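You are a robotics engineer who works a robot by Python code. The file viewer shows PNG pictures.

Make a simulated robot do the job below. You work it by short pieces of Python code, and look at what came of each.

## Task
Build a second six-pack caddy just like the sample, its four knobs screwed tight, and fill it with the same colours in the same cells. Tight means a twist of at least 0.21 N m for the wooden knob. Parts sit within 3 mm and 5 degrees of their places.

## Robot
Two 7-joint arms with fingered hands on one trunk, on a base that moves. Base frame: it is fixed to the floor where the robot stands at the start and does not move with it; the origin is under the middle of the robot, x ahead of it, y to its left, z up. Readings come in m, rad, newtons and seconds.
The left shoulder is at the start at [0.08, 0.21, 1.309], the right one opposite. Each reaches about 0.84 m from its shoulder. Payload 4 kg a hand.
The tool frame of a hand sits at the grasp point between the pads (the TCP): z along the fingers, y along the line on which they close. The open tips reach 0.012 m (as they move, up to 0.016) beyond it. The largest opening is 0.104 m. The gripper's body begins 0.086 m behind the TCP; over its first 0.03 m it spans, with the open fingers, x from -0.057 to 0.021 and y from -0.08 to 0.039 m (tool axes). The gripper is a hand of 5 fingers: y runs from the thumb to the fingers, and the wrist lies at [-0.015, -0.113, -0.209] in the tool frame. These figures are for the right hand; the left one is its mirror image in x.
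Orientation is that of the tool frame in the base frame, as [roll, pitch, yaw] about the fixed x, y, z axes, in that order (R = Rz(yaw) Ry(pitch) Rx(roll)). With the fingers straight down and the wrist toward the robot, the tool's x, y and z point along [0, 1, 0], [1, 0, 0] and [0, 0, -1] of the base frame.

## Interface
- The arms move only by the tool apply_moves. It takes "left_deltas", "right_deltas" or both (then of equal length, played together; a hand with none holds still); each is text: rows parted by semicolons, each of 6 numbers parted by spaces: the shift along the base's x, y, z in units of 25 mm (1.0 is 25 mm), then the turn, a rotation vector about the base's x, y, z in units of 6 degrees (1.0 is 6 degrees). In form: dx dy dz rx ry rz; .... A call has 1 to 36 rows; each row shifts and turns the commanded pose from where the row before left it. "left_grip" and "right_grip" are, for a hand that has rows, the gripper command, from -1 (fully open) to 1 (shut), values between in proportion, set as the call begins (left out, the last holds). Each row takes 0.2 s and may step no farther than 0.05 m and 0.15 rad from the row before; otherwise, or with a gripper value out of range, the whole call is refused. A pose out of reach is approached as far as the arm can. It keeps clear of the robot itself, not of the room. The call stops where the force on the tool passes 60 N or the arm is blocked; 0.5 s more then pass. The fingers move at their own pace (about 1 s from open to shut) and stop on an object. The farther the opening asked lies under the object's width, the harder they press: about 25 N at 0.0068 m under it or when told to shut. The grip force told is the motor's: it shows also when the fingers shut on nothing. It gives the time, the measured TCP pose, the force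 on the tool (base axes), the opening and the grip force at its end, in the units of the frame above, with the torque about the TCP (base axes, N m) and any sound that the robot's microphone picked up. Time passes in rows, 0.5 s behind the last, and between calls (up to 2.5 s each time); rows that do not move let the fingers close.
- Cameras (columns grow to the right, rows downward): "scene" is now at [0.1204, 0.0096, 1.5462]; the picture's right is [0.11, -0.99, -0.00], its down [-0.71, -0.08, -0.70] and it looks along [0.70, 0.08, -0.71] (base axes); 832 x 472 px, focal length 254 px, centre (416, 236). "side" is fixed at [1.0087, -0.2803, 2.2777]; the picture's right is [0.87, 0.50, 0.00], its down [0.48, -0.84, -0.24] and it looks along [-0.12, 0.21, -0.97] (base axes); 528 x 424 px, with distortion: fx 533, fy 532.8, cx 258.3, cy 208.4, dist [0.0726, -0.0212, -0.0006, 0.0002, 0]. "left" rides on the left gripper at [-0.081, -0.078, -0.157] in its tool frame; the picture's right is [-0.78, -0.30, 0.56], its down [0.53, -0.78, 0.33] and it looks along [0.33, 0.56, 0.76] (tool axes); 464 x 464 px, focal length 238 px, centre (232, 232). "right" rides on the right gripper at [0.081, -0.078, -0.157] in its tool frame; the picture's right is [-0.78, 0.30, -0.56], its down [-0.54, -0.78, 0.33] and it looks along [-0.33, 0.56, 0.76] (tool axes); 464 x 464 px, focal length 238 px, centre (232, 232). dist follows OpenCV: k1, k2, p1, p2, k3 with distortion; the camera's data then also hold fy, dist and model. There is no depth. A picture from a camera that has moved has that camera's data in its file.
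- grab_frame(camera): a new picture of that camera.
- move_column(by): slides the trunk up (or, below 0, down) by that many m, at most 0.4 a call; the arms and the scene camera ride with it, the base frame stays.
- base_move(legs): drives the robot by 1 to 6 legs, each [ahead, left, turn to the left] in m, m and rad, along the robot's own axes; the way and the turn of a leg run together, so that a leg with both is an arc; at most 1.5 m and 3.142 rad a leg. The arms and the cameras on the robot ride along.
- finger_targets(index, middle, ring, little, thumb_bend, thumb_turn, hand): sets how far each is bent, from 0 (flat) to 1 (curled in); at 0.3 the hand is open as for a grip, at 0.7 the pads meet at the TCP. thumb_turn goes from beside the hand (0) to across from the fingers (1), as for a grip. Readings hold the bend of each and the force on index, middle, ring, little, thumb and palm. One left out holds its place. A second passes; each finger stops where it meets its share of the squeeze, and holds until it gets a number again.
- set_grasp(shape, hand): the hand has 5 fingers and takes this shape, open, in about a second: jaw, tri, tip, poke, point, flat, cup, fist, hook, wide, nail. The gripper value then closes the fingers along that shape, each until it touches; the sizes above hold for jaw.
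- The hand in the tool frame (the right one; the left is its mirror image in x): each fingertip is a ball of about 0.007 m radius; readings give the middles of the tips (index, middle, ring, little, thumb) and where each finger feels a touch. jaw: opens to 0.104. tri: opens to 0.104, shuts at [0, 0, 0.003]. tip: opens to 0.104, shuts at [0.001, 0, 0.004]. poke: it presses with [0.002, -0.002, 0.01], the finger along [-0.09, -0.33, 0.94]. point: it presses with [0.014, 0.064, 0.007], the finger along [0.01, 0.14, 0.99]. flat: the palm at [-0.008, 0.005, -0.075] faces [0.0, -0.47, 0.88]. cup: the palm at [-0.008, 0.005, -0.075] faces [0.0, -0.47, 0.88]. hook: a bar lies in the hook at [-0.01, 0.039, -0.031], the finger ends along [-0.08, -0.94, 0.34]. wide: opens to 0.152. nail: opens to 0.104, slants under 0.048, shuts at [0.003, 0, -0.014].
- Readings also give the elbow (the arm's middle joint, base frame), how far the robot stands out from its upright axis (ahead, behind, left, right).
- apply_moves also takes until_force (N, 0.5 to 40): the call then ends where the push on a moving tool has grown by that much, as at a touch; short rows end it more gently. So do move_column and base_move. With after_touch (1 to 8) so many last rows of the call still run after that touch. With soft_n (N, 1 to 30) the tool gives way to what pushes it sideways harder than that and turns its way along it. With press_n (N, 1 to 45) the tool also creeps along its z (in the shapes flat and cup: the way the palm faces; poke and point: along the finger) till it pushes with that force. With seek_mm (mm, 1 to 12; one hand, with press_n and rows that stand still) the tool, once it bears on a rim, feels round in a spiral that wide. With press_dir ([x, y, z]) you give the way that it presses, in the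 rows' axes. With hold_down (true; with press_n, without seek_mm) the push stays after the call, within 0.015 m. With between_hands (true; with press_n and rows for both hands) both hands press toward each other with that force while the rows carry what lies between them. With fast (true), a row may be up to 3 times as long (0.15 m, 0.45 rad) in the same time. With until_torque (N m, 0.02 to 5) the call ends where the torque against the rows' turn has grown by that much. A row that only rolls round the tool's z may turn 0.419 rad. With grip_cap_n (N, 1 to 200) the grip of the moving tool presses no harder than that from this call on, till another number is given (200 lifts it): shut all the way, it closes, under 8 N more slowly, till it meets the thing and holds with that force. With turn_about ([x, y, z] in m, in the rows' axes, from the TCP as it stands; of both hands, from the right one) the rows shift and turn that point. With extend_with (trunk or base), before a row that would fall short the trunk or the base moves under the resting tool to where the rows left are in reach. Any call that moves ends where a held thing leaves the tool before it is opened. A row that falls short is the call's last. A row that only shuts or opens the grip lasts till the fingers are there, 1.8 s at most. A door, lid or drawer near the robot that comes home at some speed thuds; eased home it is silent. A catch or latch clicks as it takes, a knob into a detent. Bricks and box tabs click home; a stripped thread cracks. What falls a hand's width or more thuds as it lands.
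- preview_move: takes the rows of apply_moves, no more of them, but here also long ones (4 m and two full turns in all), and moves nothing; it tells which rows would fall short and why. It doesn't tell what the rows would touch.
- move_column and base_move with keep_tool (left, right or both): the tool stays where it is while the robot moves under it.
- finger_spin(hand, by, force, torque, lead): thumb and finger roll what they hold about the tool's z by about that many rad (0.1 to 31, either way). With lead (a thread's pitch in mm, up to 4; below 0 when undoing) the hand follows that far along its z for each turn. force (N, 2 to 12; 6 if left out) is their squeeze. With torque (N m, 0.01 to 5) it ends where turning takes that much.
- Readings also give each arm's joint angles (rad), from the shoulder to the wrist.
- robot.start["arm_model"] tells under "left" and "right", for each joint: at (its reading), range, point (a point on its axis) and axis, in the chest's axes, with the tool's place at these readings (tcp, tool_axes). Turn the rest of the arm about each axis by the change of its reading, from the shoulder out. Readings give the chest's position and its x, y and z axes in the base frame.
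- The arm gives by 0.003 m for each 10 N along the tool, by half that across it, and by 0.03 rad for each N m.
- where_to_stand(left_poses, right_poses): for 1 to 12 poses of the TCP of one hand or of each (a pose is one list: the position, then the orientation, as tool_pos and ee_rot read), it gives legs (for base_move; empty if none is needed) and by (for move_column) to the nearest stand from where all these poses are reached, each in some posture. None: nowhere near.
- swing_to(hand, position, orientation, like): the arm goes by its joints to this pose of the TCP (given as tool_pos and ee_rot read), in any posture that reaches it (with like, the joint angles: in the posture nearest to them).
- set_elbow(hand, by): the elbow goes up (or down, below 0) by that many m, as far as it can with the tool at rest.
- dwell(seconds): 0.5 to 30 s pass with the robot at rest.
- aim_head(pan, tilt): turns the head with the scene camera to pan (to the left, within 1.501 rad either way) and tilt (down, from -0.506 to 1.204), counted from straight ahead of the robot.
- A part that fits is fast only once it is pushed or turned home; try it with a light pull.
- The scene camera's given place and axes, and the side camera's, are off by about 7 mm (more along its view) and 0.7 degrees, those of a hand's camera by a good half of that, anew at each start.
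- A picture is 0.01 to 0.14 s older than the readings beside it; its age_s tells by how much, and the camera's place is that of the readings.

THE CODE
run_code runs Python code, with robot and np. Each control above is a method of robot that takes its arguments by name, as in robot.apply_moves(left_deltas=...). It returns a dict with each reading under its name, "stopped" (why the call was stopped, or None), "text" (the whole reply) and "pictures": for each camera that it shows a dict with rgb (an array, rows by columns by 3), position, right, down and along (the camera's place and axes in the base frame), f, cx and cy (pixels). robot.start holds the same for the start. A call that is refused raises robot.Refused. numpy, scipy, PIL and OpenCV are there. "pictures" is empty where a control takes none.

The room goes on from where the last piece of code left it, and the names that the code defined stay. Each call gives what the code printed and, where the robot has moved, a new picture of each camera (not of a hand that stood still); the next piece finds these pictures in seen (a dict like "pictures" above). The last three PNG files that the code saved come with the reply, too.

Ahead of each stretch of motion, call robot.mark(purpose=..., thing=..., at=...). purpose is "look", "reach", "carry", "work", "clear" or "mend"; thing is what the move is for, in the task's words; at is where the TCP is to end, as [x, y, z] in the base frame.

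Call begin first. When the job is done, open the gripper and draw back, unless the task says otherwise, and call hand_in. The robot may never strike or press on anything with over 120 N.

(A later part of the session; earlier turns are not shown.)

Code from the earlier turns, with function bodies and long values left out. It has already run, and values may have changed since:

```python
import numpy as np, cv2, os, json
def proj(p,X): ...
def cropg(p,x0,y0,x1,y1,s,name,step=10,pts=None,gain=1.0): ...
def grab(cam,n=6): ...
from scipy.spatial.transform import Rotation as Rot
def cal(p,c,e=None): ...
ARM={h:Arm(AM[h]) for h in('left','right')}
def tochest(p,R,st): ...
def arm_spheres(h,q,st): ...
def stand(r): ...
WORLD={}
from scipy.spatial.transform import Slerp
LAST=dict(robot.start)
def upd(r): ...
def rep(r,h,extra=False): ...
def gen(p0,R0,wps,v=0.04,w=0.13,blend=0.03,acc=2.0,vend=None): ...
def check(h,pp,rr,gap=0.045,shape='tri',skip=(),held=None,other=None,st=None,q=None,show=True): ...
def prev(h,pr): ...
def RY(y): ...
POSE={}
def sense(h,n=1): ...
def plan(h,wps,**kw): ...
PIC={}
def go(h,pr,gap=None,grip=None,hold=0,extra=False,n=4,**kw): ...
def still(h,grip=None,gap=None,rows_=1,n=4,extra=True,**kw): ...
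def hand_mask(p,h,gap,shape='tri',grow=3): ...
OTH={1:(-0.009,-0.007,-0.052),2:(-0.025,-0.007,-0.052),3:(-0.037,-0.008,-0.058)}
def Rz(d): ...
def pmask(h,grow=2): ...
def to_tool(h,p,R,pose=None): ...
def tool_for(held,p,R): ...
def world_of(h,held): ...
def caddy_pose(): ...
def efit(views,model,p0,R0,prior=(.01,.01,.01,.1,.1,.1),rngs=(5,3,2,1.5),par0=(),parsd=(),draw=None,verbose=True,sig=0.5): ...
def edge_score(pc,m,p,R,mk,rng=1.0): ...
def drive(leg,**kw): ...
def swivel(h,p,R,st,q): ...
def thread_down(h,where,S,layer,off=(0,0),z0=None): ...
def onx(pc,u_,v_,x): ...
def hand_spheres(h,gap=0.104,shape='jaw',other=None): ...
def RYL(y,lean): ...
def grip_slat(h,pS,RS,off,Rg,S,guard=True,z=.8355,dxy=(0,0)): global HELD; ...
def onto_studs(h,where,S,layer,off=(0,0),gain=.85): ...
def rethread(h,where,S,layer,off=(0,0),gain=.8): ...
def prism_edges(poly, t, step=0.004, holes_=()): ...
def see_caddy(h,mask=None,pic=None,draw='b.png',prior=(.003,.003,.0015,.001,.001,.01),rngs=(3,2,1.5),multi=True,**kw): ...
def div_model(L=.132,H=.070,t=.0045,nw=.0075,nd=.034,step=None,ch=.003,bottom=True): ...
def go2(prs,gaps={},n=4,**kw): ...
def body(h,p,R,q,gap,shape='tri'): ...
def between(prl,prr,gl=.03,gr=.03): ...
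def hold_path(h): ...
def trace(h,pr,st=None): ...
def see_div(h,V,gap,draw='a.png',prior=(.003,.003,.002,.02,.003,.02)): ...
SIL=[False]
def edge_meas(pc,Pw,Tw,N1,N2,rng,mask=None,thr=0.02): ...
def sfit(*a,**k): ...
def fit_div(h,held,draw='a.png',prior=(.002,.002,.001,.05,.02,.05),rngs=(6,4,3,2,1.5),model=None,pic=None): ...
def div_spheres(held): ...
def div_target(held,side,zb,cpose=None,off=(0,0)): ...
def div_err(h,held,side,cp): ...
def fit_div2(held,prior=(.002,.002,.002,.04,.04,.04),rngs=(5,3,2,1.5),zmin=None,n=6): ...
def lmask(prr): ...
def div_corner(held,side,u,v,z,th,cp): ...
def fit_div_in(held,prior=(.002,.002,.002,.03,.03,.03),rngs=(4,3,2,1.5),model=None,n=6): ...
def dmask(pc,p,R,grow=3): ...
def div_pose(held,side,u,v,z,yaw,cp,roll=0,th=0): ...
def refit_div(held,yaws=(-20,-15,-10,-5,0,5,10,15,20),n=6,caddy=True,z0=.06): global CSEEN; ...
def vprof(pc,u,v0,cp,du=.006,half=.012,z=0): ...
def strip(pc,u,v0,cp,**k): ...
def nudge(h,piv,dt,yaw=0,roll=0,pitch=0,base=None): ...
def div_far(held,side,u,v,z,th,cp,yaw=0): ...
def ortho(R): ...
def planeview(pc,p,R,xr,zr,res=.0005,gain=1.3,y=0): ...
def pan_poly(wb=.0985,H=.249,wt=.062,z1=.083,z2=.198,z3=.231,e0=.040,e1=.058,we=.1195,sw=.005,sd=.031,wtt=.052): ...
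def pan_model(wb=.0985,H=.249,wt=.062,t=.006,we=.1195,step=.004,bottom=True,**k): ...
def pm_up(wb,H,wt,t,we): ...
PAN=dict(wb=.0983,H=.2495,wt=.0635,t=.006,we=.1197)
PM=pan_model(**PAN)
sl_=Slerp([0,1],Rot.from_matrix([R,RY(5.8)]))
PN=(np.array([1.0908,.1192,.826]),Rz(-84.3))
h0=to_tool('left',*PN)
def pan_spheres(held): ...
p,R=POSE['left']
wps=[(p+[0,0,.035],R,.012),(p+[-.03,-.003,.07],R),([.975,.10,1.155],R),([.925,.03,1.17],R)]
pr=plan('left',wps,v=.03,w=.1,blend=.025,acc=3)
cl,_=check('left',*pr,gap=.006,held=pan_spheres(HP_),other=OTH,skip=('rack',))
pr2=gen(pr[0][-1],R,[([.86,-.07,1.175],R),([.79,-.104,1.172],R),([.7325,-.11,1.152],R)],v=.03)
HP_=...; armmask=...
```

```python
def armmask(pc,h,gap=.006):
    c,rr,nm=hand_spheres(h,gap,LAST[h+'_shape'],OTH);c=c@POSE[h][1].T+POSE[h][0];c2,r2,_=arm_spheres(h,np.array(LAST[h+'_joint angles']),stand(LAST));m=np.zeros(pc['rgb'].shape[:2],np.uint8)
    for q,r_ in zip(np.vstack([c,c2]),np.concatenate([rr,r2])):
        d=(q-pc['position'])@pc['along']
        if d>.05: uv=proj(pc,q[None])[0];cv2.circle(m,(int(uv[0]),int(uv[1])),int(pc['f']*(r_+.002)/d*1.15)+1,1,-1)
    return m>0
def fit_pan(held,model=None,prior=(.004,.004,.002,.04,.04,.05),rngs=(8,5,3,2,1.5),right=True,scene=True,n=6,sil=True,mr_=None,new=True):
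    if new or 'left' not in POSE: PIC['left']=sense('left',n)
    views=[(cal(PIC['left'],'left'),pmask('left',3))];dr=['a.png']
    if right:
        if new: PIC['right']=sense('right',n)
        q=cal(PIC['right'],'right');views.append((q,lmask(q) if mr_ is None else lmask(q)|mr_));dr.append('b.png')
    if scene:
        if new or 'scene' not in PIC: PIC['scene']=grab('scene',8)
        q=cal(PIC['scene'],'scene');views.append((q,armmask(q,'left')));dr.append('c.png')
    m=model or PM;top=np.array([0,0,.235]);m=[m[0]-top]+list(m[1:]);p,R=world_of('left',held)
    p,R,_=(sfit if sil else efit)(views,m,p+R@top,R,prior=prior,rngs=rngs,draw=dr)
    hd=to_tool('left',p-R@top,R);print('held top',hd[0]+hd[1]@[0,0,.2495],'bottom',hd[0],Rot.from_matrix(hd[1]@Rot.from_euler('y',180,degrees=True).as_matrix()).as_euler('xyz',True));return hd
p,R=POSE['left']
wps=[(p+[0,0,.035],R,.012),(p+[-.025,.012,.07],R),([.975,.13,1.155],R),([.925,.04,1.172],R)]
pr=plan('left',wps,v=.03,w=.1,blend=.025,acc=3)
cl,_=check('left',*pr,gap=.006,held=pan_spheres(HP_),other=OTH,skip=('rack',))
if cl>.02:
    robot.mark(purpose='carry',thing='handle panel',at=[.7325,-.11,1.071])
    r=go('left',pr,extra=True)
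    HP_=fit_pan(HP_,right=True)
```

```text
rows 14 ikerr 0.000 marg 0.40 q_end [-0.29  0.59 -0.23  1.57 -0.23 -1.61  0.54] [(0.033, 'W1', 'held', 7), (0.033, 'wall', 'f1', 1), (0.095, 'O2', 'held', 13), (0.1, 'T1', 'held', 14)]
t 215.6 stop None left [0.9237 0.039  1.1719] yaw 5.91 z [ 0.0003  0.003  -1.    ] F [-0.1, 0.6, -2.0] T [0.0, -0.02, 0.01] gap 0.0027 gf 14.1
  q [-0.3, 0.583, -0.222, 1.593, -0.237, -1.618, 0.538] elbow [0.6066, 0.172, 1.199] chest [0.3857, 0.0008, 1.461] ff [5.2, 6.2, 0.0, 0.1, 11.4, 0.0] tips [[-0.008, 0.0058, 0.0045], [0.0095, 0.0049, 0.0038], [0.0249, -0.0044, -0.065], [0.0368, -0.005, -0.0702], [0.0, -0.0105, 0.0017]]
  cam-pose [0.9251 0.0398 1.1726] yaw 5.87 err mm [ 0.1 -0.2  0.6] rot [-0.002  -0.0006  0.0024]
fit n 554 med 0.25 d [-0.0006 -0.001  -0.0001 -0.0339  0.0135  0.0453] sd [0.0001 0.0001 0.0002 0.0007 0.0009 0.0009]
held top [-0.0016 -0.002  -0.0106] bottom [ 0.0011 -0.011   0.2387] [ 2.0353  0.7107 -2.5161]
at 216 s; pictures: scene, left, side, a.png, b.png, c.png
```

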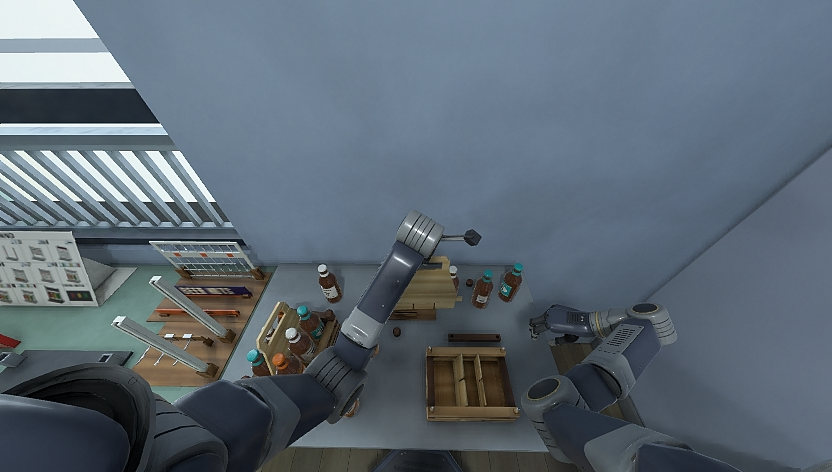

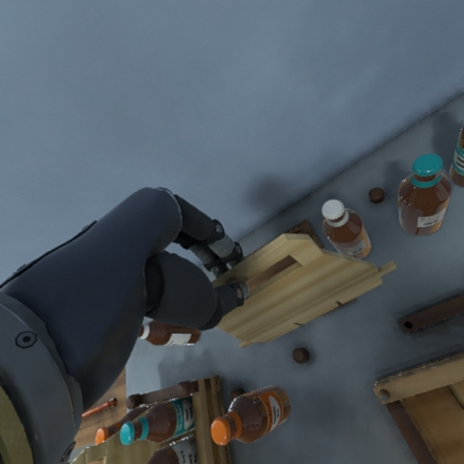

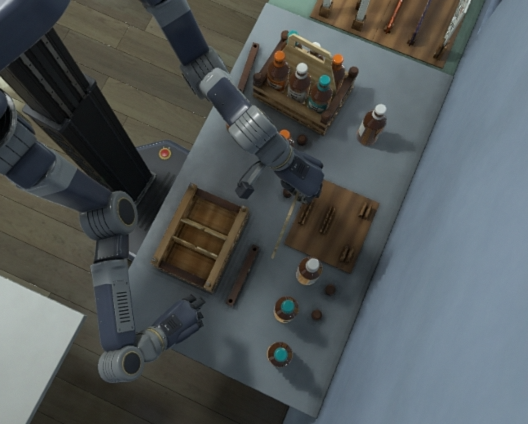

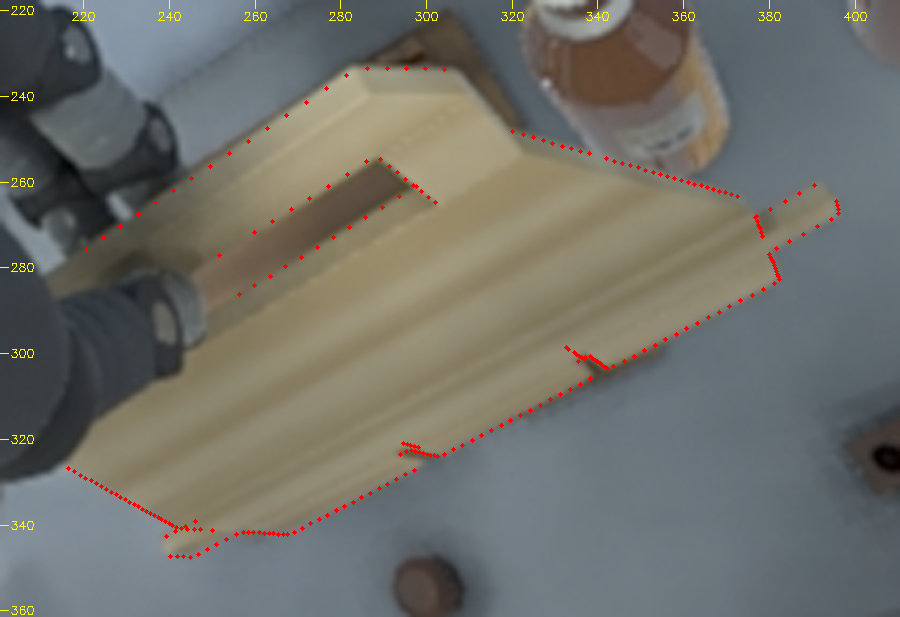

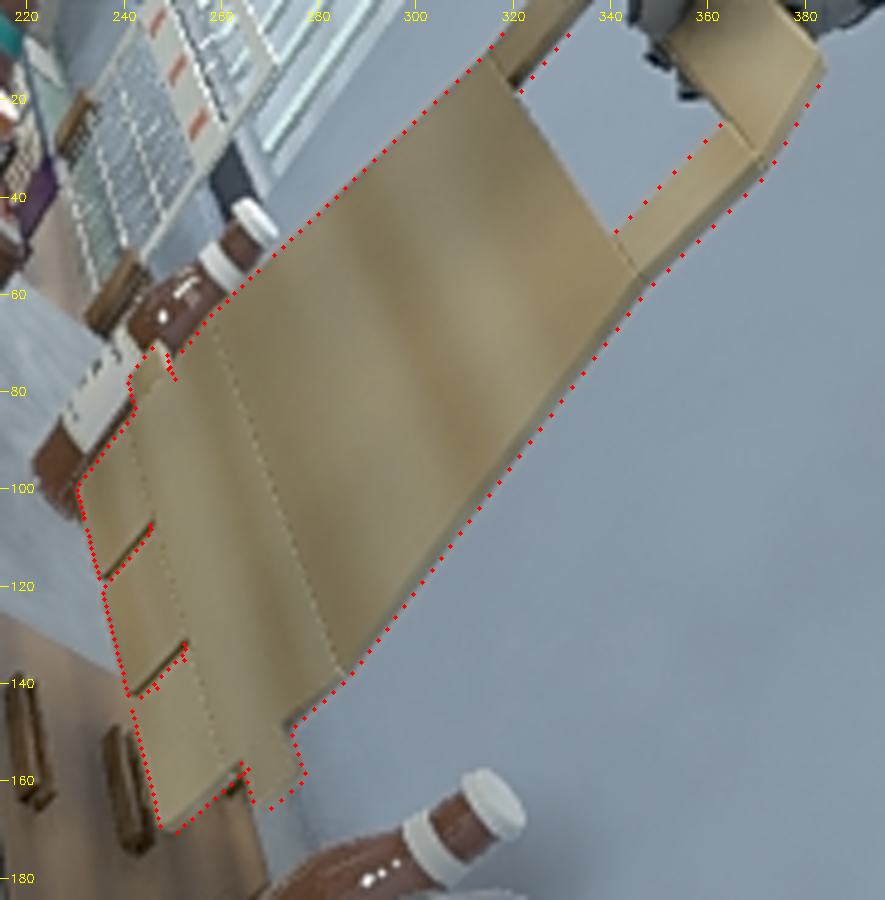

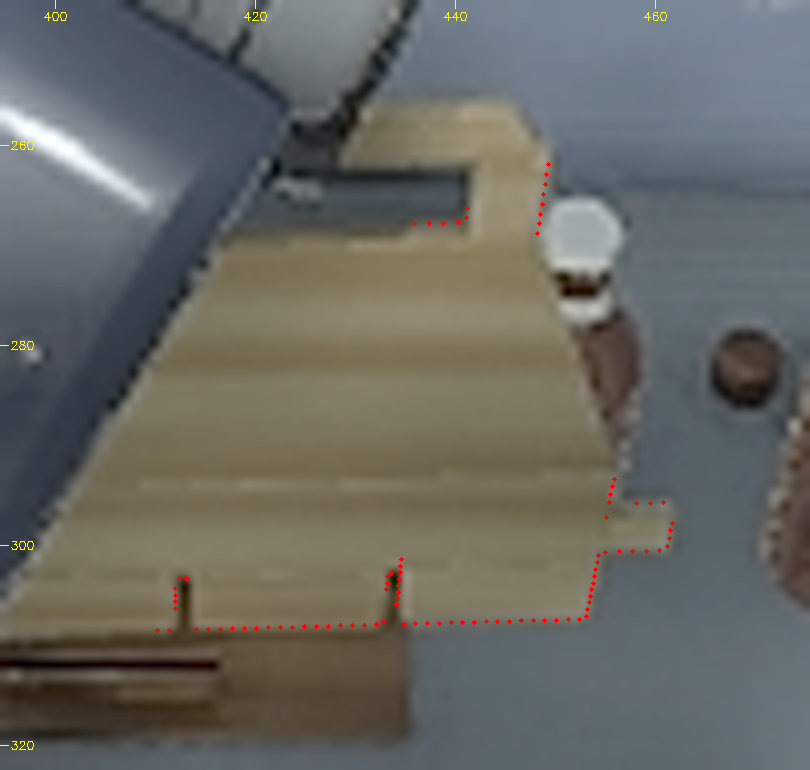

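```python
CSEEN=(np.array([.7325,-.1100,.8326]),Rz(6.0))
def pan_pose(held,u,v,z,tilt=0,yaw=0,lean=0,cp=None):
    cp=cp or CSEEN;Rc=Rz(np.degrees(np.arctan2(cp[1][1,0],cp[1][0,0])));R=Rc@Rz(yaw)@Rot.from_euler('xy',[tilt,lean],degrees=True).as_matrix()@Rz(-90)
    return tool_for(held,cp[0]+Rc@[u,v,z],R)
def pan_err(held,cp=None):
    cp=cp or CSEEN;p,R=world_of('left',held);out=[]
    for x,z in((-.0983,0),(.0983,0),(0,.2495)):
        q=cp[1].T@(p+R@[x,0,z]-cp[0]);out.append([q[0],q[1]+x,q[2]])
    out=np.array(out)*1000;print('panel err (left corner, right corner, top) mm\n',np.round(out,1));return out
a=pan_pose(HP_,.13,.04,.106);b=pan_pose(HP_,.055,0,.104);c=pan_pose(HP_,0,-.0005,.086);d=pan_pose(HP_,0,-.0005,.072)
pr=plan('left',[a,b,c,(*d,.015)],v=.028,w=.1,blend=.02,acc=3)
cl,_=check('left',*pr,gap=.006,held=pan_spheres(HP_),other=OTH);between(pr,hold_path('right'),.006,.03);prev('left',pr)
hs=pan_spheres(HP_);hb=body('right',*POSE['right'],np.array(LAST['right_joint angles']),.03)
print('panel to right arm',min((np.linalg.norm((hs[0]@R_.as_matrix().T+p_)[:,None]-hb[0][None],axis=2)-hb[1][None]).min() for p_,R_ in zip(*pr)))
print(d[0],Rot.from_matrix(d[1]).as_euler('xyz',True))
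```

```text
rows 13 ikerr 0.000 marg 0.15 q_end [-0.77  0.43 -0.45  1.71 -0.47 -1.83  1.08] [(0.007, 'd1', 'held', 13), (0.007, 'd2', 'held', 13), (0.012, 'Pfl', 'held', 8), (0.023, 'Pfr', 'held', 8)]
between arms 0.022
every row is in reach
panel to right arm 0.06154237765550085
[ 0.7349 -0.1088  1.1436] [177.9353   0.6202  93.4601]
at 216 s; pictures: scene, side
```

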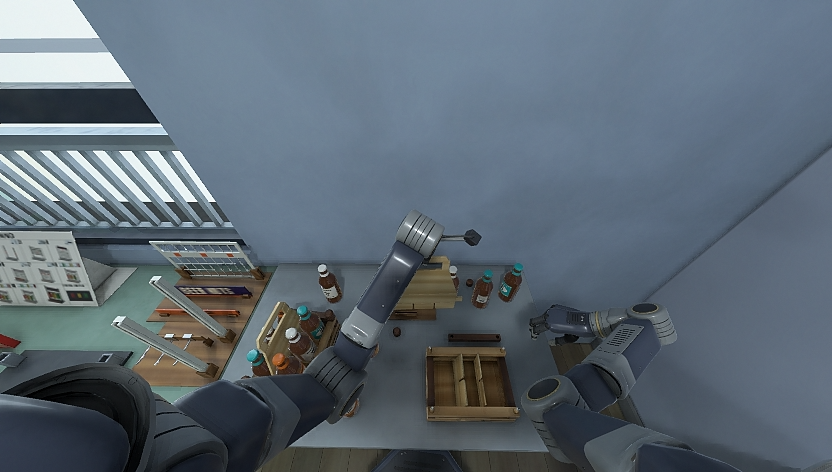

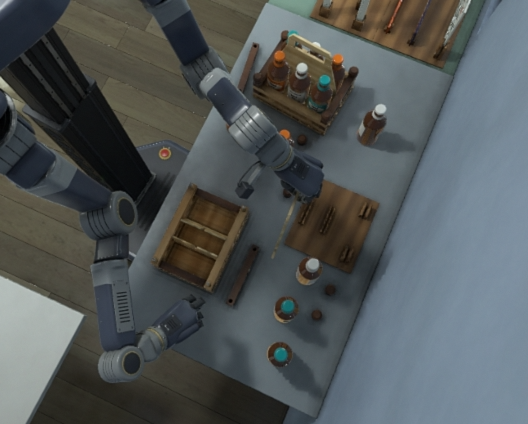

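```python
swivel('right',*POSE['right'],stand(LAST),np.array(LAST['right_joint angles']))
e_=pan_pose(HP_,0,-.0005,0);pr_d=gen(*d,[e_],v=.02)
full=(np.vstack([pr[0],pr_d[0][1:]]),Rot.from_quat(np.vstack([pr[1].as_quat(),pr_d[1].as_quat()[1:]])))
between(full,hold_path('right'),.006,.03)
for dp,R_ in (([0,-.04,0],POSE['right'][1]),([0,-.06,0],POSE['right'][1]),([0.02,-.05,-.04],POSE['right'][1]),([0,-.03,-.05],RYL(72,15))):
    prr_=plan('right',[(POSE['right'][0]+dp,R_)]);print(dp);between(full,prr_,.006,.03);check('right',*prr_,gap=.03,other=OTH)
```

```text
(-8, array([ 1.03,  0.48, -0.66,  1.11,  1.1 , -1.62, -1.7 ]), np.float64(0.0), array([ 0.52, -0.32,  1.19]))
(-7, array([ 0.92,  0.44, -0.47,  1.11,  1.  , -1.67, -1.73]), np.float64(0.0), array([ 0.53, -0.3 ,  1.18]))
(-6, array([ 0.8 ,  0.43, -0.27,  1.11,  0.91, -1.71, -1.76]), np.float64(0.0), array([ 0.54, -0.29,  1.18]))
(-5, array([ 0.68,  0.42, -0.08,  1.11,  0.82, -1.75, -1.8 ]), np.float64(0.0), array([ 0.54, -0.27,  1.18]))
(-4, array([ 0.55,  0.42,  0.11,  1.11,  0.74, -1.78, -1.83]), np.float64(0.0), array([ 0.55, -0.26,  1.18]))
(-3, array([ 0.43,  0.43,  0.3 ,  1.11,  0.65, -1.82, -1.87]), np.float64(0.0), array([ 0.56, -0.25,  1.18]))
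(-2, array([ 0.32,  0.45,  0.49,  1.11,  0.55, -1.85, -1.92]), np.float64(0.0), array([ 0.58, -0.23,  1.18]))
(-1, array([ 0.21,  0.48,  0.68,  1.11,  0.44, -1.87, -1.97]), np.float64(0.0), array([ 0.59, -0.22,  1.19]))
(1, array([ 0.04,  0.58,  1.04,  1.11,  0.19, -1.91, -2.1 ]), np.float64(0.0), array([ 0.62, -0.2 ,  1.21]))
(2, array([-0.01,  0.65,  1.2 ,  1.11,  0.05, -1.92, -2.18]), np.float64(0.0), array([ 0.64, -0.19,  1.22]))
(3, array([-0.05,  0.72,  1.36,  1.11, -0.11, -1.92, -2.26]), np.float64(0.0), array([ 0.66, -0.18,  1.23]))
(4, array([-0.07,  0.8 ,  1.5 ,  1.11, -0.27, -1.9 , -2.35]), np.float64(0.0), array([ 0.68, -0.17,  1.25]))
(5, array([-0.07,  0.89,  1.64,  1.11, -0.44, -1.87, -2.43]), np.float64(0.0), array([ 0.7 , -0.17,  1.27]))
(6, array([-0.05,  0.98,  1.77,  1.11, -0.6 , -1.83, -2.51]), np.float64(0.0), array([ 0.71, -0.17,  1.3 ]))
(7, array([-0.02,  1.07,  1.91,  1.11, -0.77, -1.77, -2.59]), np.float64(0.0), array([ 0.73, -0.18,  1.32]))
(8, array([ 0.02,  1.15,  2.04,  1.11, -0.93, -1.7 , -2.65]), np.float64(0.0), array([ 0.74, -0.19,  1.35]))
between arms -0.028
[0, -0.04, 0]
between arms -0.034
rows 3 ikerr 0.000 marg 0.09 q_end [ 0.27  0.6   0.82  0.99  0.25 -1.91 -2.11] [(0.098, 'Pfr', 'f0', 1), (0.119, 'sl5', 'f0', 1), (0.137, 'sl3', 'f0', 1), (0.154, 'sl1', 'f0', 1)]
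[0, -0.06, 0]
between arms -0.026
rows 4 ikerr 0.000 marg 0.09 q_end [ 0.35  0.65  0.8   0.92  0.21 -1.91 -2.15] [(0.097, 'Pfr', 'f0', 1), (0.119, 'sl5', 'f0', 1), (0.137, 'sl3', 'f0', 1), (0.154, 'sl1', 'f0', 1)]
[0.02, -0.05, -0.04]
between arms -0.019
rows 4 ikerr 0.000 marg 0.13 q_end [ 0.38  0.68  0.79  0.71  0.18 -1.74 -2.19] [(0.092, 'Pfr', 'f0', 1), (0.112, 'sl5', 'f0', 2), (0.128, 'sl3', 'f0', 2), (0.143, 'sl1', 'f0', 3)]
[0, -0.03, -0.05]
between arms -0.021
rows 3 ikerr 0.000 marg 0.13 q_end [ 0.37  0.62  0.83  0.74  0.25 -1.79 -2.23] [(0.085, 'Pfr', 'f0', 2), (0.096, 'sl5', 'f0', 3), (0.109, 'sl3', 'f0', 3), (0.123, 'sl1', 'f0', 3)]
at 216 s; pictures: none, as the robot has not moved
```

```python
def between_q(prl,qr,gl=.006):
    st=stand(LAST);q=np.array(LAST['left_joint angles']);b1=body('right',*POSE['right'],np.array(qr),.03);w=9
    for p_,R_ in zip(*prl):
        q=ARM['left'].ik(*tochest(p_,R_.as_matrix(),st),q,None,n=20)[0];b0=body('left',p_,R_.as_matrix(),q,gl)
        w=min(w,(np.linalg.norm(b0[0][:,None]-b1[0][None],axis=2)-b0[1][:,None]-b1[1][None]).min())
    return round(w,3)
for q in ([0.32,0.45,0.49,1.11,0.55,-1.85,-1.92],[0.43,0.43,0.3,1.11,0.65,-1.82,-1.87],[0.55,0.42,0.11,1.11,0.74,-1.78,-1.83],[0.68,0.42,-0.08,1.11,0.82,-1.75,-1.8]): print(between_q(full,q))
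robot.mark(purpose='clear',thing='handle panel',at=list(POSE['right'][0]))
r=upd(robot.set_elbow(hand='right',by=-.03));POSE.clear();rep(r,'right',True);sense('left');sense('right')
between(full,hold_path('right'),.006,.03)
```

```text
0.008
0.023
0.038
0.053
t 216.9 stop None right [ 0.8249 -0.2988  1.0005] yaw 72.14 z [ 0.0508  0.161  -0.9857] F [0.0, -0.4, -0.1] T [0.01, -0.02, 0.0] gap 0.03 gf 0.0
  q [0.445, 0.422, 0.288, 1.129, 0.656, -1.824, -1.868] elbow [0.5613, -0.2452, 1.1781] chest [0.3867, 0.0002, 1.4599] ff [0.1, 0.1, 0.1, 0.1, 0.0, 0.1] tips [[0.0093, 0.0216, 0.0032], [-0.0084, 0.0217, 0.0039], [-0.0245, -0.0065, -0.0561], [-0.0364, -0.0078, -0.0622], [-0.0008, -0.023, 0.003]]
between arms 0.025
at 217 s; pictures: scene, side
```

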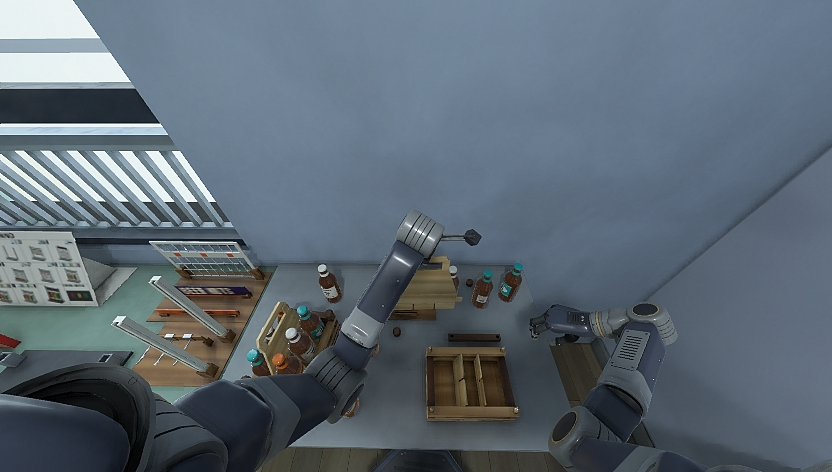

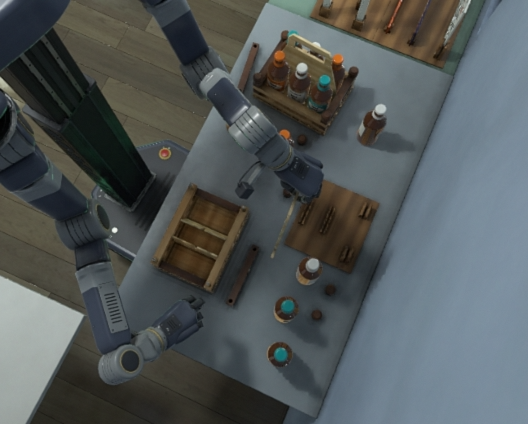

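```python
pr=plan('left',[a,b,c,(*d,.015)],v=.028,w=.1,blend=.02,acc=3)
prev('left',full)
robot.mark(purpose='carry',thing='handle panel',at=[.7349,-.1088,1.0716])
r=go('left',pr,extra=True)
HP_=fit_pan(HP_);e=pan_err(HP_)
```

```text
every row is in reach
t 219.9 stop None left [ 0.7339 -0.1089  1.1428] yaw 3.18 z [ 0.034  -0.0061 -0.9994] F [-0.5, 0.5, -1.3] T [0.01, 0.01, 0.0] gap 0.0033 gf 13.8
  q [-0.78, 0.431, -0.447, 1.719, -0.48, -1.843, 1.07] elbow [0.5446, 0.1399, 1.1809] chest [0.3863, -0.0001, 1.4599] ff [5.7, 6.8, 0.0, 0.0, 12.5, 0.0] tips [[-0.008, 0.0051, 0.0036], [0.0095, 0.0049, 0.0038], [0.0249, -0.0044, -0.065], [0.0368, -0.005, -0.0702], [0.001, -0.0108, 0.0021]]
  cam-pose [ 0.7346 -0.1097  1.1429] yaw 3.27 err mm [-0.2 -0.9 -0.7] rot [ 0.0013  0.0011 -0.0037]
Traceback (most recent call last):
  File "code128", line 5, in <module>
    HP_=fit_pan(HP_);e=pan_err(HP_)
  File "code124", line 12, in fit_pan
    q=cal(PIC['right'],'right');views.append((q,lmask(q) if mr_ is None else lmask(q)|mr_));dr.append('b.png')
                                                ~~~~~^^^
  File "code87", line 5, in lmask
    cv2.circle(m,(int(uv[0]),int(uv[1])),int(238*(r_+.002)/d*1.15)+1,1,-1)
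    ~~~~~~~~~~^^^^^^^^^^^^^^^^^^^^^^^^^^^^^^^^^^^^^^^^^^^^^^^^^^^^^^^^^^^^
cv2.error: OpenCV(4.12.0) /io/opencv/modules/imgproc/src/drawing.cpp:1912: error: (-215:Assertion failed) radius >= 0 && thickness <= MAX_THICKNESS && 0 <= shift && shift <= XY_SHIFT in function 'circle'
at 220 s; pictures: scene, left, side
```

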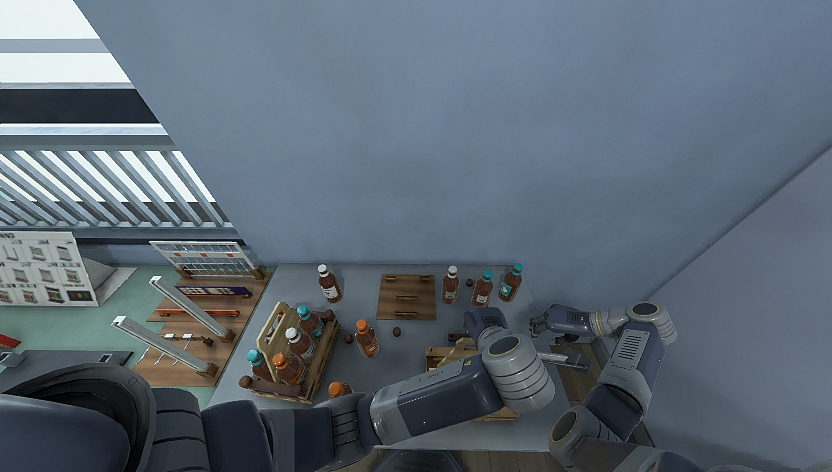

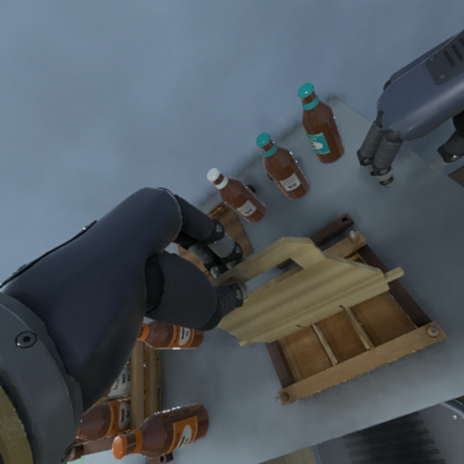

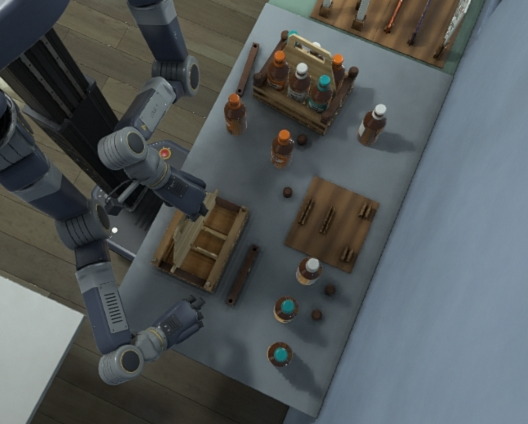

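```python
def lmask(q): return armmask(q,'left')|pmask('right')
HP_=fit_pan(HP_,scene=False,rngs=(5,3,2,1.5));e=pan_err(HP_)
cropg(PIC['right'],0,40,220,280,4,'c.png',20,gain=1.4)
```

```text
fit n 346 med 0.26 d [-0.0016  0.0012 -0.0033 -0.0185 -0.0069 -0.0257] sd [0.0002 0.0001 0.0003 0.0008 0.0014 0.0008]
held top [ 0.0002 -0.0007 -0.0073] bottom [ 0.001  -0.0142  0.2418] [ 3.1048  0.2486 -1.0634]
panel err (left corner, right corner, top) mm
 [[ -0.8  -1.   67.5]
 [ -6.6  -0.9  68.7]
 [  1.2   0.4 317.6]]
at 220 s; pictures: a.png, b.png, c.png
```

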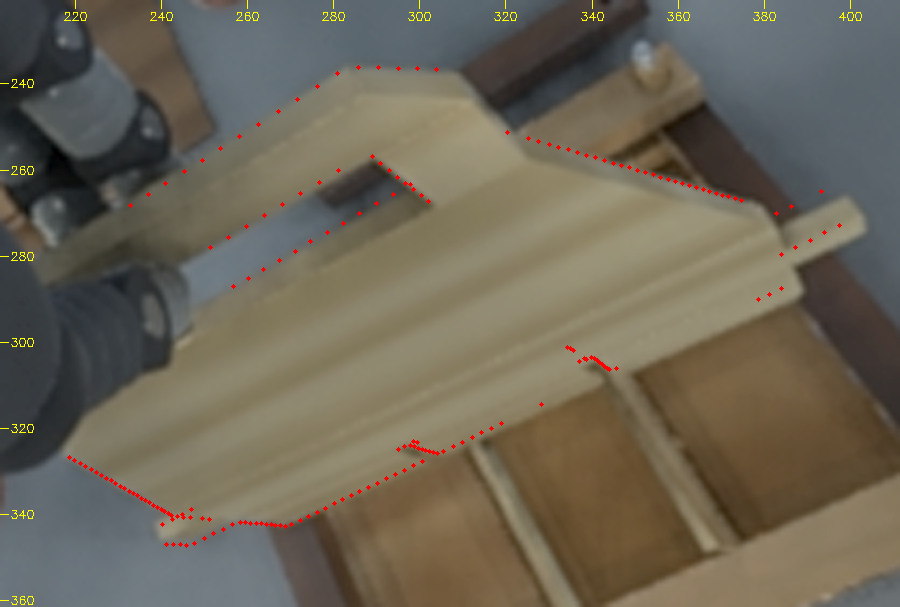

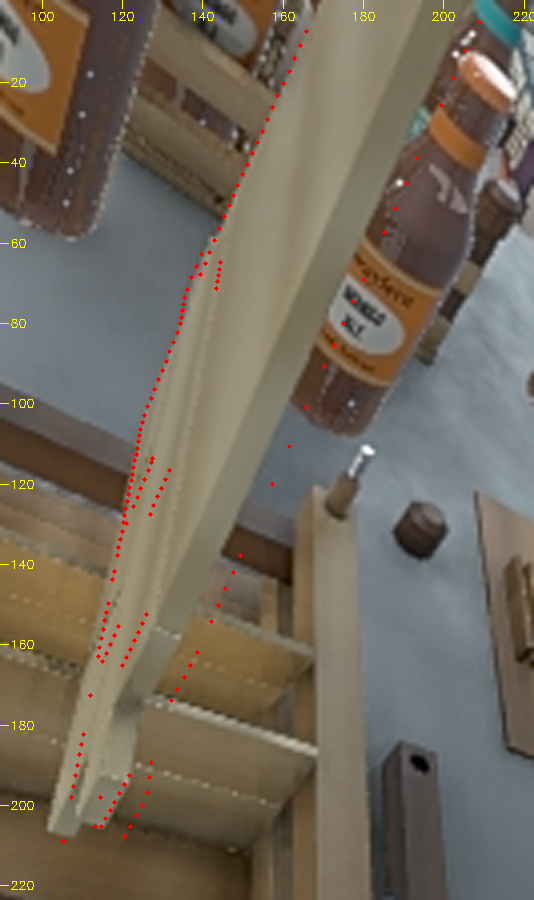

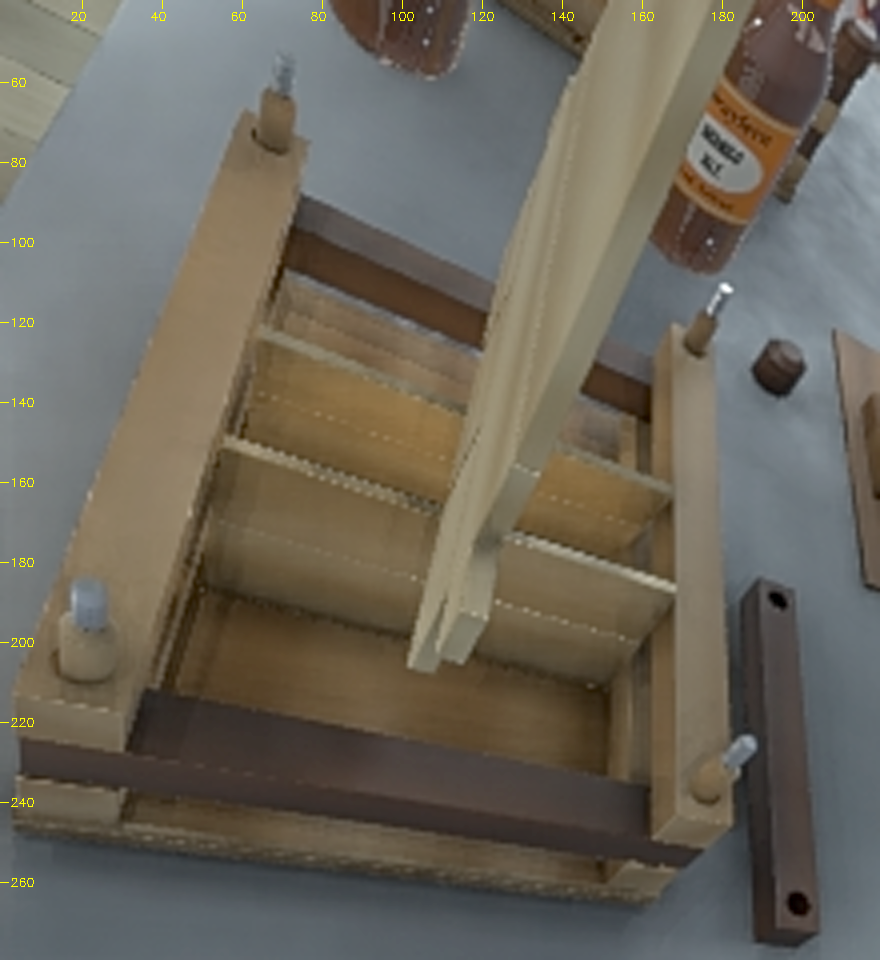

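```python
def refit_pan(held,yaws=(-4,-2,0,2,4),rolls=(-1,0,1),model=None,new=True,mr_=None,ml_=None,zsd=.001):
    if new: PIC['left']=sense('left',6);PIC['right']=sense('right',6)
    pl=cal(PIC['left'],'left');prr=cal(PIC['right'],'right');ml=pmask('left',3);mr=lmask(prr)
    if mr_ is not None: mr=mr|mr_
    if ml_ is not None: ml=ml|ml_
    m=model or PM;top=np.array([0,0,.235]);m=[m[0]-top]+list(m[1:]);p0,R0=world_of('left',held);p0=p0+R0@top;res=[]
    for y_ in yaws:
        for r_ in rolls:
            R1=R0@Rot.from_euler('zx',[y_,r_],degrees=True).as_matrix()
            p,R,_=sfit([(pl,ml),(prr,mr)],m,p0,R1,prior=(.002,.002,zsd,.02,.02,.03),rngs=(4,2.5,1.5),verbose=False)
            SIL[0]=True
            try: s=edge_score(pl,m,p,R,ml)+edge_score(prr,m,p,R,mr)
            finally: SIL[0]=False
            res.append((s,p,R,y_,r_))
    res.sort(key=lambda x:-x[0]);print([(round(s),y_,r_) for s,p,R,y_,r_ in res[:6]])
    p,R,_=sfit([(pl,ml),(prr,mr)],m,res[0][1],res[0][2],prior=(.002,.002,zsd,.02,.02,.03),rngs=(2,1.5),draw=['a.png','b.png'])
    hd=to_tool('left',p-R@top,R);print('held top',hd[0]+hd[1]@[0,0,.2495],'bottom',hd[0],Rot.from_matrix(hd[1]@Rot.from_euler('y',180,degrees=True).as_matrix()).as_euler('xyz',True));return hd
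def mk_held(top,eul):
    R=Rot.from_euler('xyz',eul,degrees=True).as_matrix()@Rot.from_euler('y',180,degrees=True).as_matrix();return np.array(top)-R@[0,0,.2495],R
HP_=refit_pan(mk_held([-.0012,-.002,-.0103],[3,.3,1]),new=False);e=pan_err(HP_)
```

```text
[(244, 4, -1), (244, 2, -1), (244, 0, -1), (244, 0, 1), (244, 0, 0), (244, 2, 0)]
fit n 355 med 0.20 d [ 0.     -0.0001  0.0002  0.0002  0.0003  0.0002] sd [0.0001 0.0001 0.0002 0.0006 0.0009 0.0007]
held top [-0.0011 -0.0021 -0.0117] bottom [-0.0015 -0.0168  0.2374] [ 3.39   -0.0945  0.162 ]
panel err (left corner, right corner, top) mm
 [[ -1.6  -3.4  71.4]
 [-11.6  -3.1  73.6]
 [ -0.4  -0.8 321.9]]
at 220 s; pictures: a.png, b.png
```

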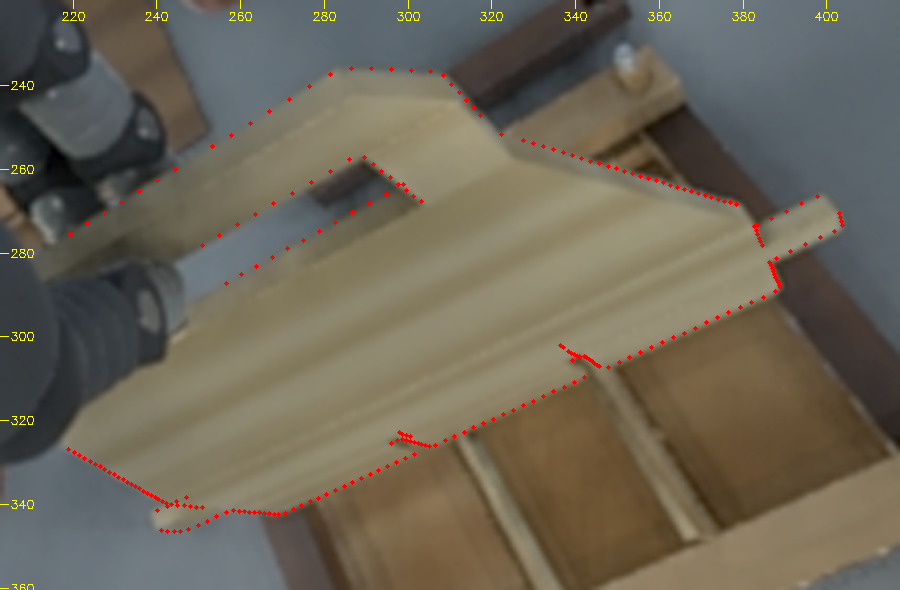

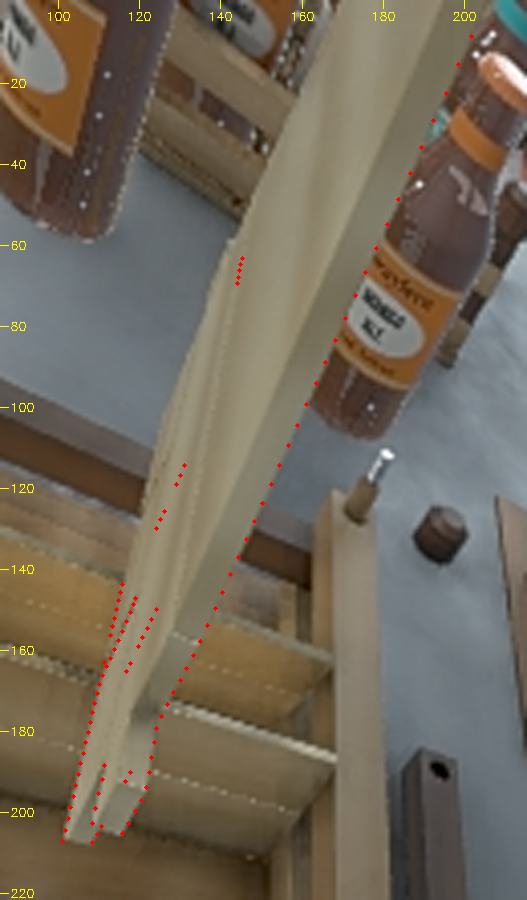

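```python
robot.mark(purpose='carry',thing='handle panel',at=[.7349,-.1088,1.0716])
a=pan_pose(HP_,.0005,-.0003,.068);print(a[0]-POSE['left'][0])
pr=plan('left',[(*a,.002)],w=.015,blend=.001,acc=1.5)
r=go('left',pr,extra=True)
HP_=refit_pan(HP_,yaws=(-2,0,2),rolls=(0,));e=pan_err(HP_)
```

```text
[ 0.0011  0.0009 -0.0043]
t 222.0 stop None left [ 0.735  -0.1073  1.1401] yaw 6.09 z [ 0.0554  0.0049 -0.9985] F [0.4, -0.7, -1.7] T [-0.01, 0.01, 0.03] gap 0.0017 gf 14.0
  q [-0.794, 0.429, -0.452, 1.693, -0.52, -1.85, 1.124] elbow [0.5448, 0.1394, 1.1797] chest [0.3859, 0.0002, 1.4601] ff [5.4, 6.8, 0.1, 0.1, 12.2, 0.0] tips [[-0.0075, 0.0061, 0.0042], [0.0095, 0.0049, 0.0038], [0.0249, -0.0044, -0.065], [0.0368, -0.005, -0.0702], [0.0012, -0.0097, 0.0038]]
  cam-pose [ 0.7353 -0.108   1.1385] yaw 6.23 err mm [-0.3  0.8 -0. ] rot [-0.0024  0.0011  0.0011]
[(261, 2, 0), (260, 0, 0), (183, -2, 0)]
fit n 414 med 0.25 d [-0.      0.0001 -0.0002 -0.0001 -0.0003 -0.0002] sd [0.0002 0.0001 0.0002 0.0006 0.0011 0.0006]
held top [-0.0007 -0.0009 -0.0098] bottom [ 0.0003 -0.0139  0.2393] [ 2.9998  0.2746 -0.655 ]
panel err (left corner, right corner, top) mm
 [[  1.4   1.8  66.5]
 [  4.5   1.8  65.8]
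 [  1.6   0.9 315.7]]
at 222 s; pictures: scene, left, side, a.png, b.png
```

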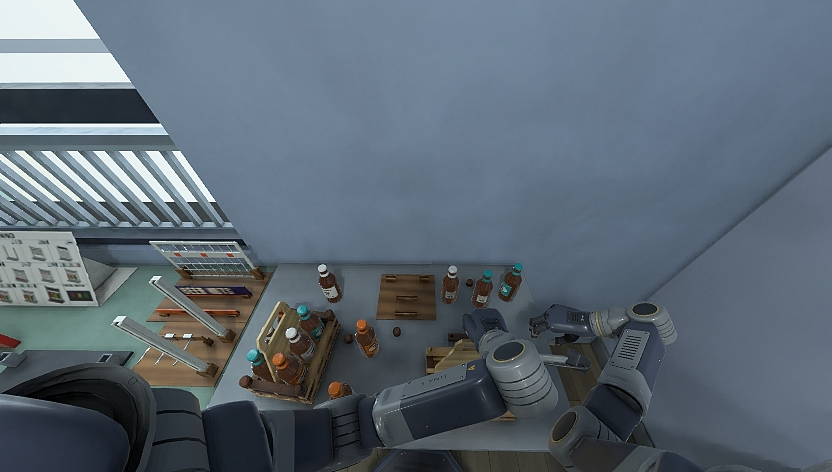

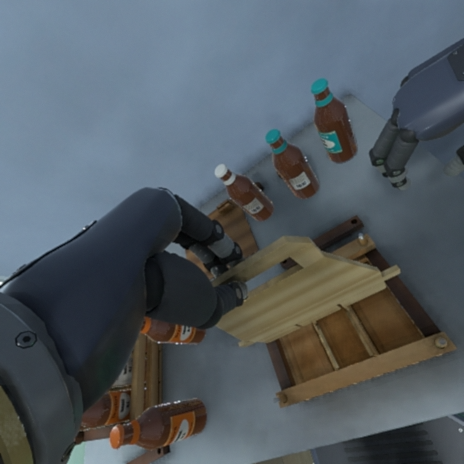

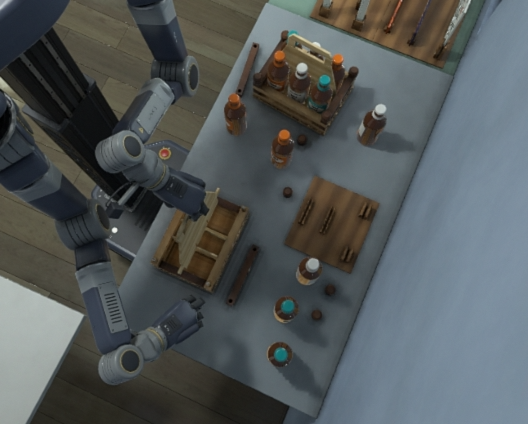

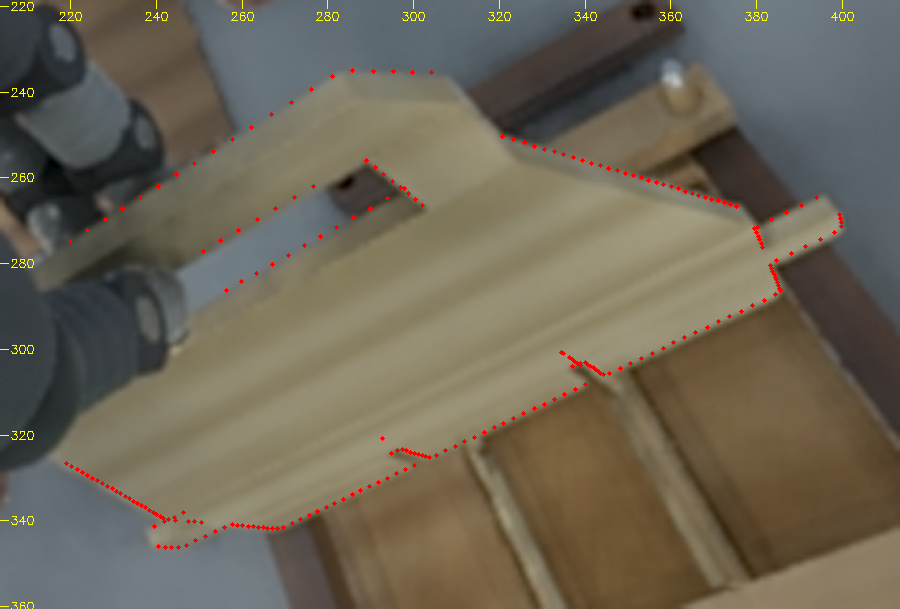

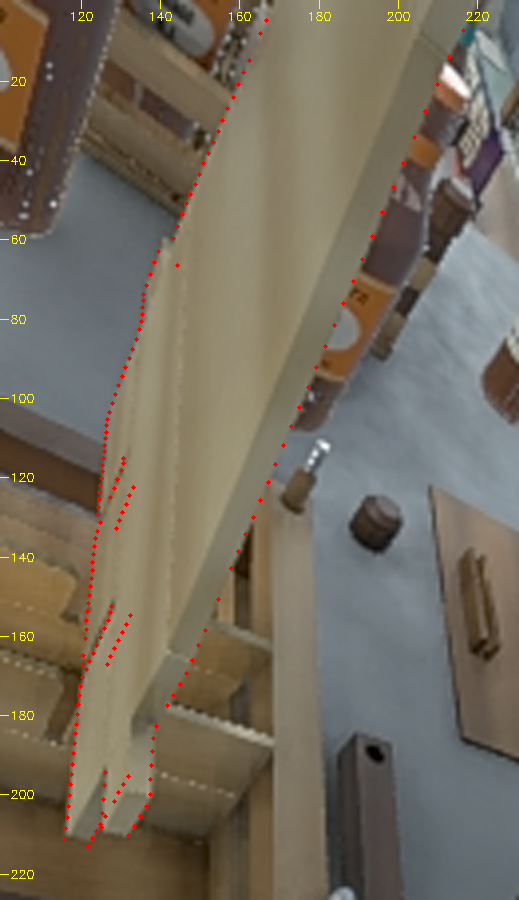

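```python
robot.mark(purpose='carry',thing='handle panel',at=[.7349,-.1088,1.0716])
a=pan_pose(HP_,.0008,0,.0655,yaw=.15);b=pan_pose(HP_,.0006,-.0002,.058,yaw=.1);c=pan_pose(HP_,.0006,-.0003,.0445);print(a[0]-POSE['left'][0])
pr=plan('left',[(*a,.001),(*b,.002),(*c,.004)],w=.005,blend=.001,acc=1)
r=go('left',pr,until_force=3,extra=True)
HP_=refit_pan(HP_,yaws=(-1.5,0,1.5),rolls=(0,));e=pan_err(HP_)
pl=cal(PIC['left'],'left');prr=cal(PIC['right'],'right')
```

```text
[-0.0007 -0.0011 -0.0007]
t 224.7 stop None left [ 0.7347 -0.1092  1.1162] yaw 5.17 z [ 0.0543  0.0049 -0.9985] F [0.2, -0.3, -1.9] T [-0.01, -0.02, 0.02] gap 0.0017 gf 13.9
  q [-0.787, 0.384, -0.459, 1.667, -0.524, -1.782, 1.143] elbow [0.5359, 0.1519, 1.1767] chest [0.3859, 0.0002, 1.4601] ff [5.4, 6.9, 0.0, 0.0, 12.2, 0.0] tips [[-0.0075, 0.0061, 0.0042], [0.0095, 0.0049, 0.0038], [0.0249, -0.0044, -0.065], [0.0368, -0.005, -0.0702], [0.0012, -0.0097, 0.0038]]
  cam-pose [ 0.7346 -0.1089  1.1154] yaw 5.24 err mm [ 0.2  0.5 -1.4] rot [ 0.0063 -0.0026 -0.0015]
[(284, 0, 0), (284, -1.5, 0), (284, 1.5, 0)]
fit n 440 med 0.25 d [ 0.     -0.      0.0001  0.      0.     -0.    ] sd [0.0002 0.0001 0.0002 0.0005 0.0011 0.0006]
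held top [-0.0009 -0.0014 -0.0108] bottom [ 0.0003 -0.0147  0.2384] [ 3.0506  0.3081 -0.6752]
panel err (left corner, right corner, top) mm
 [[  0.9   1.6  44.7]
 [  0.6   1.6  43.4]
 [  0.2  -0.1 293.5]]
at 225 s; pictures: scene, left, side, a.png, b.png
```

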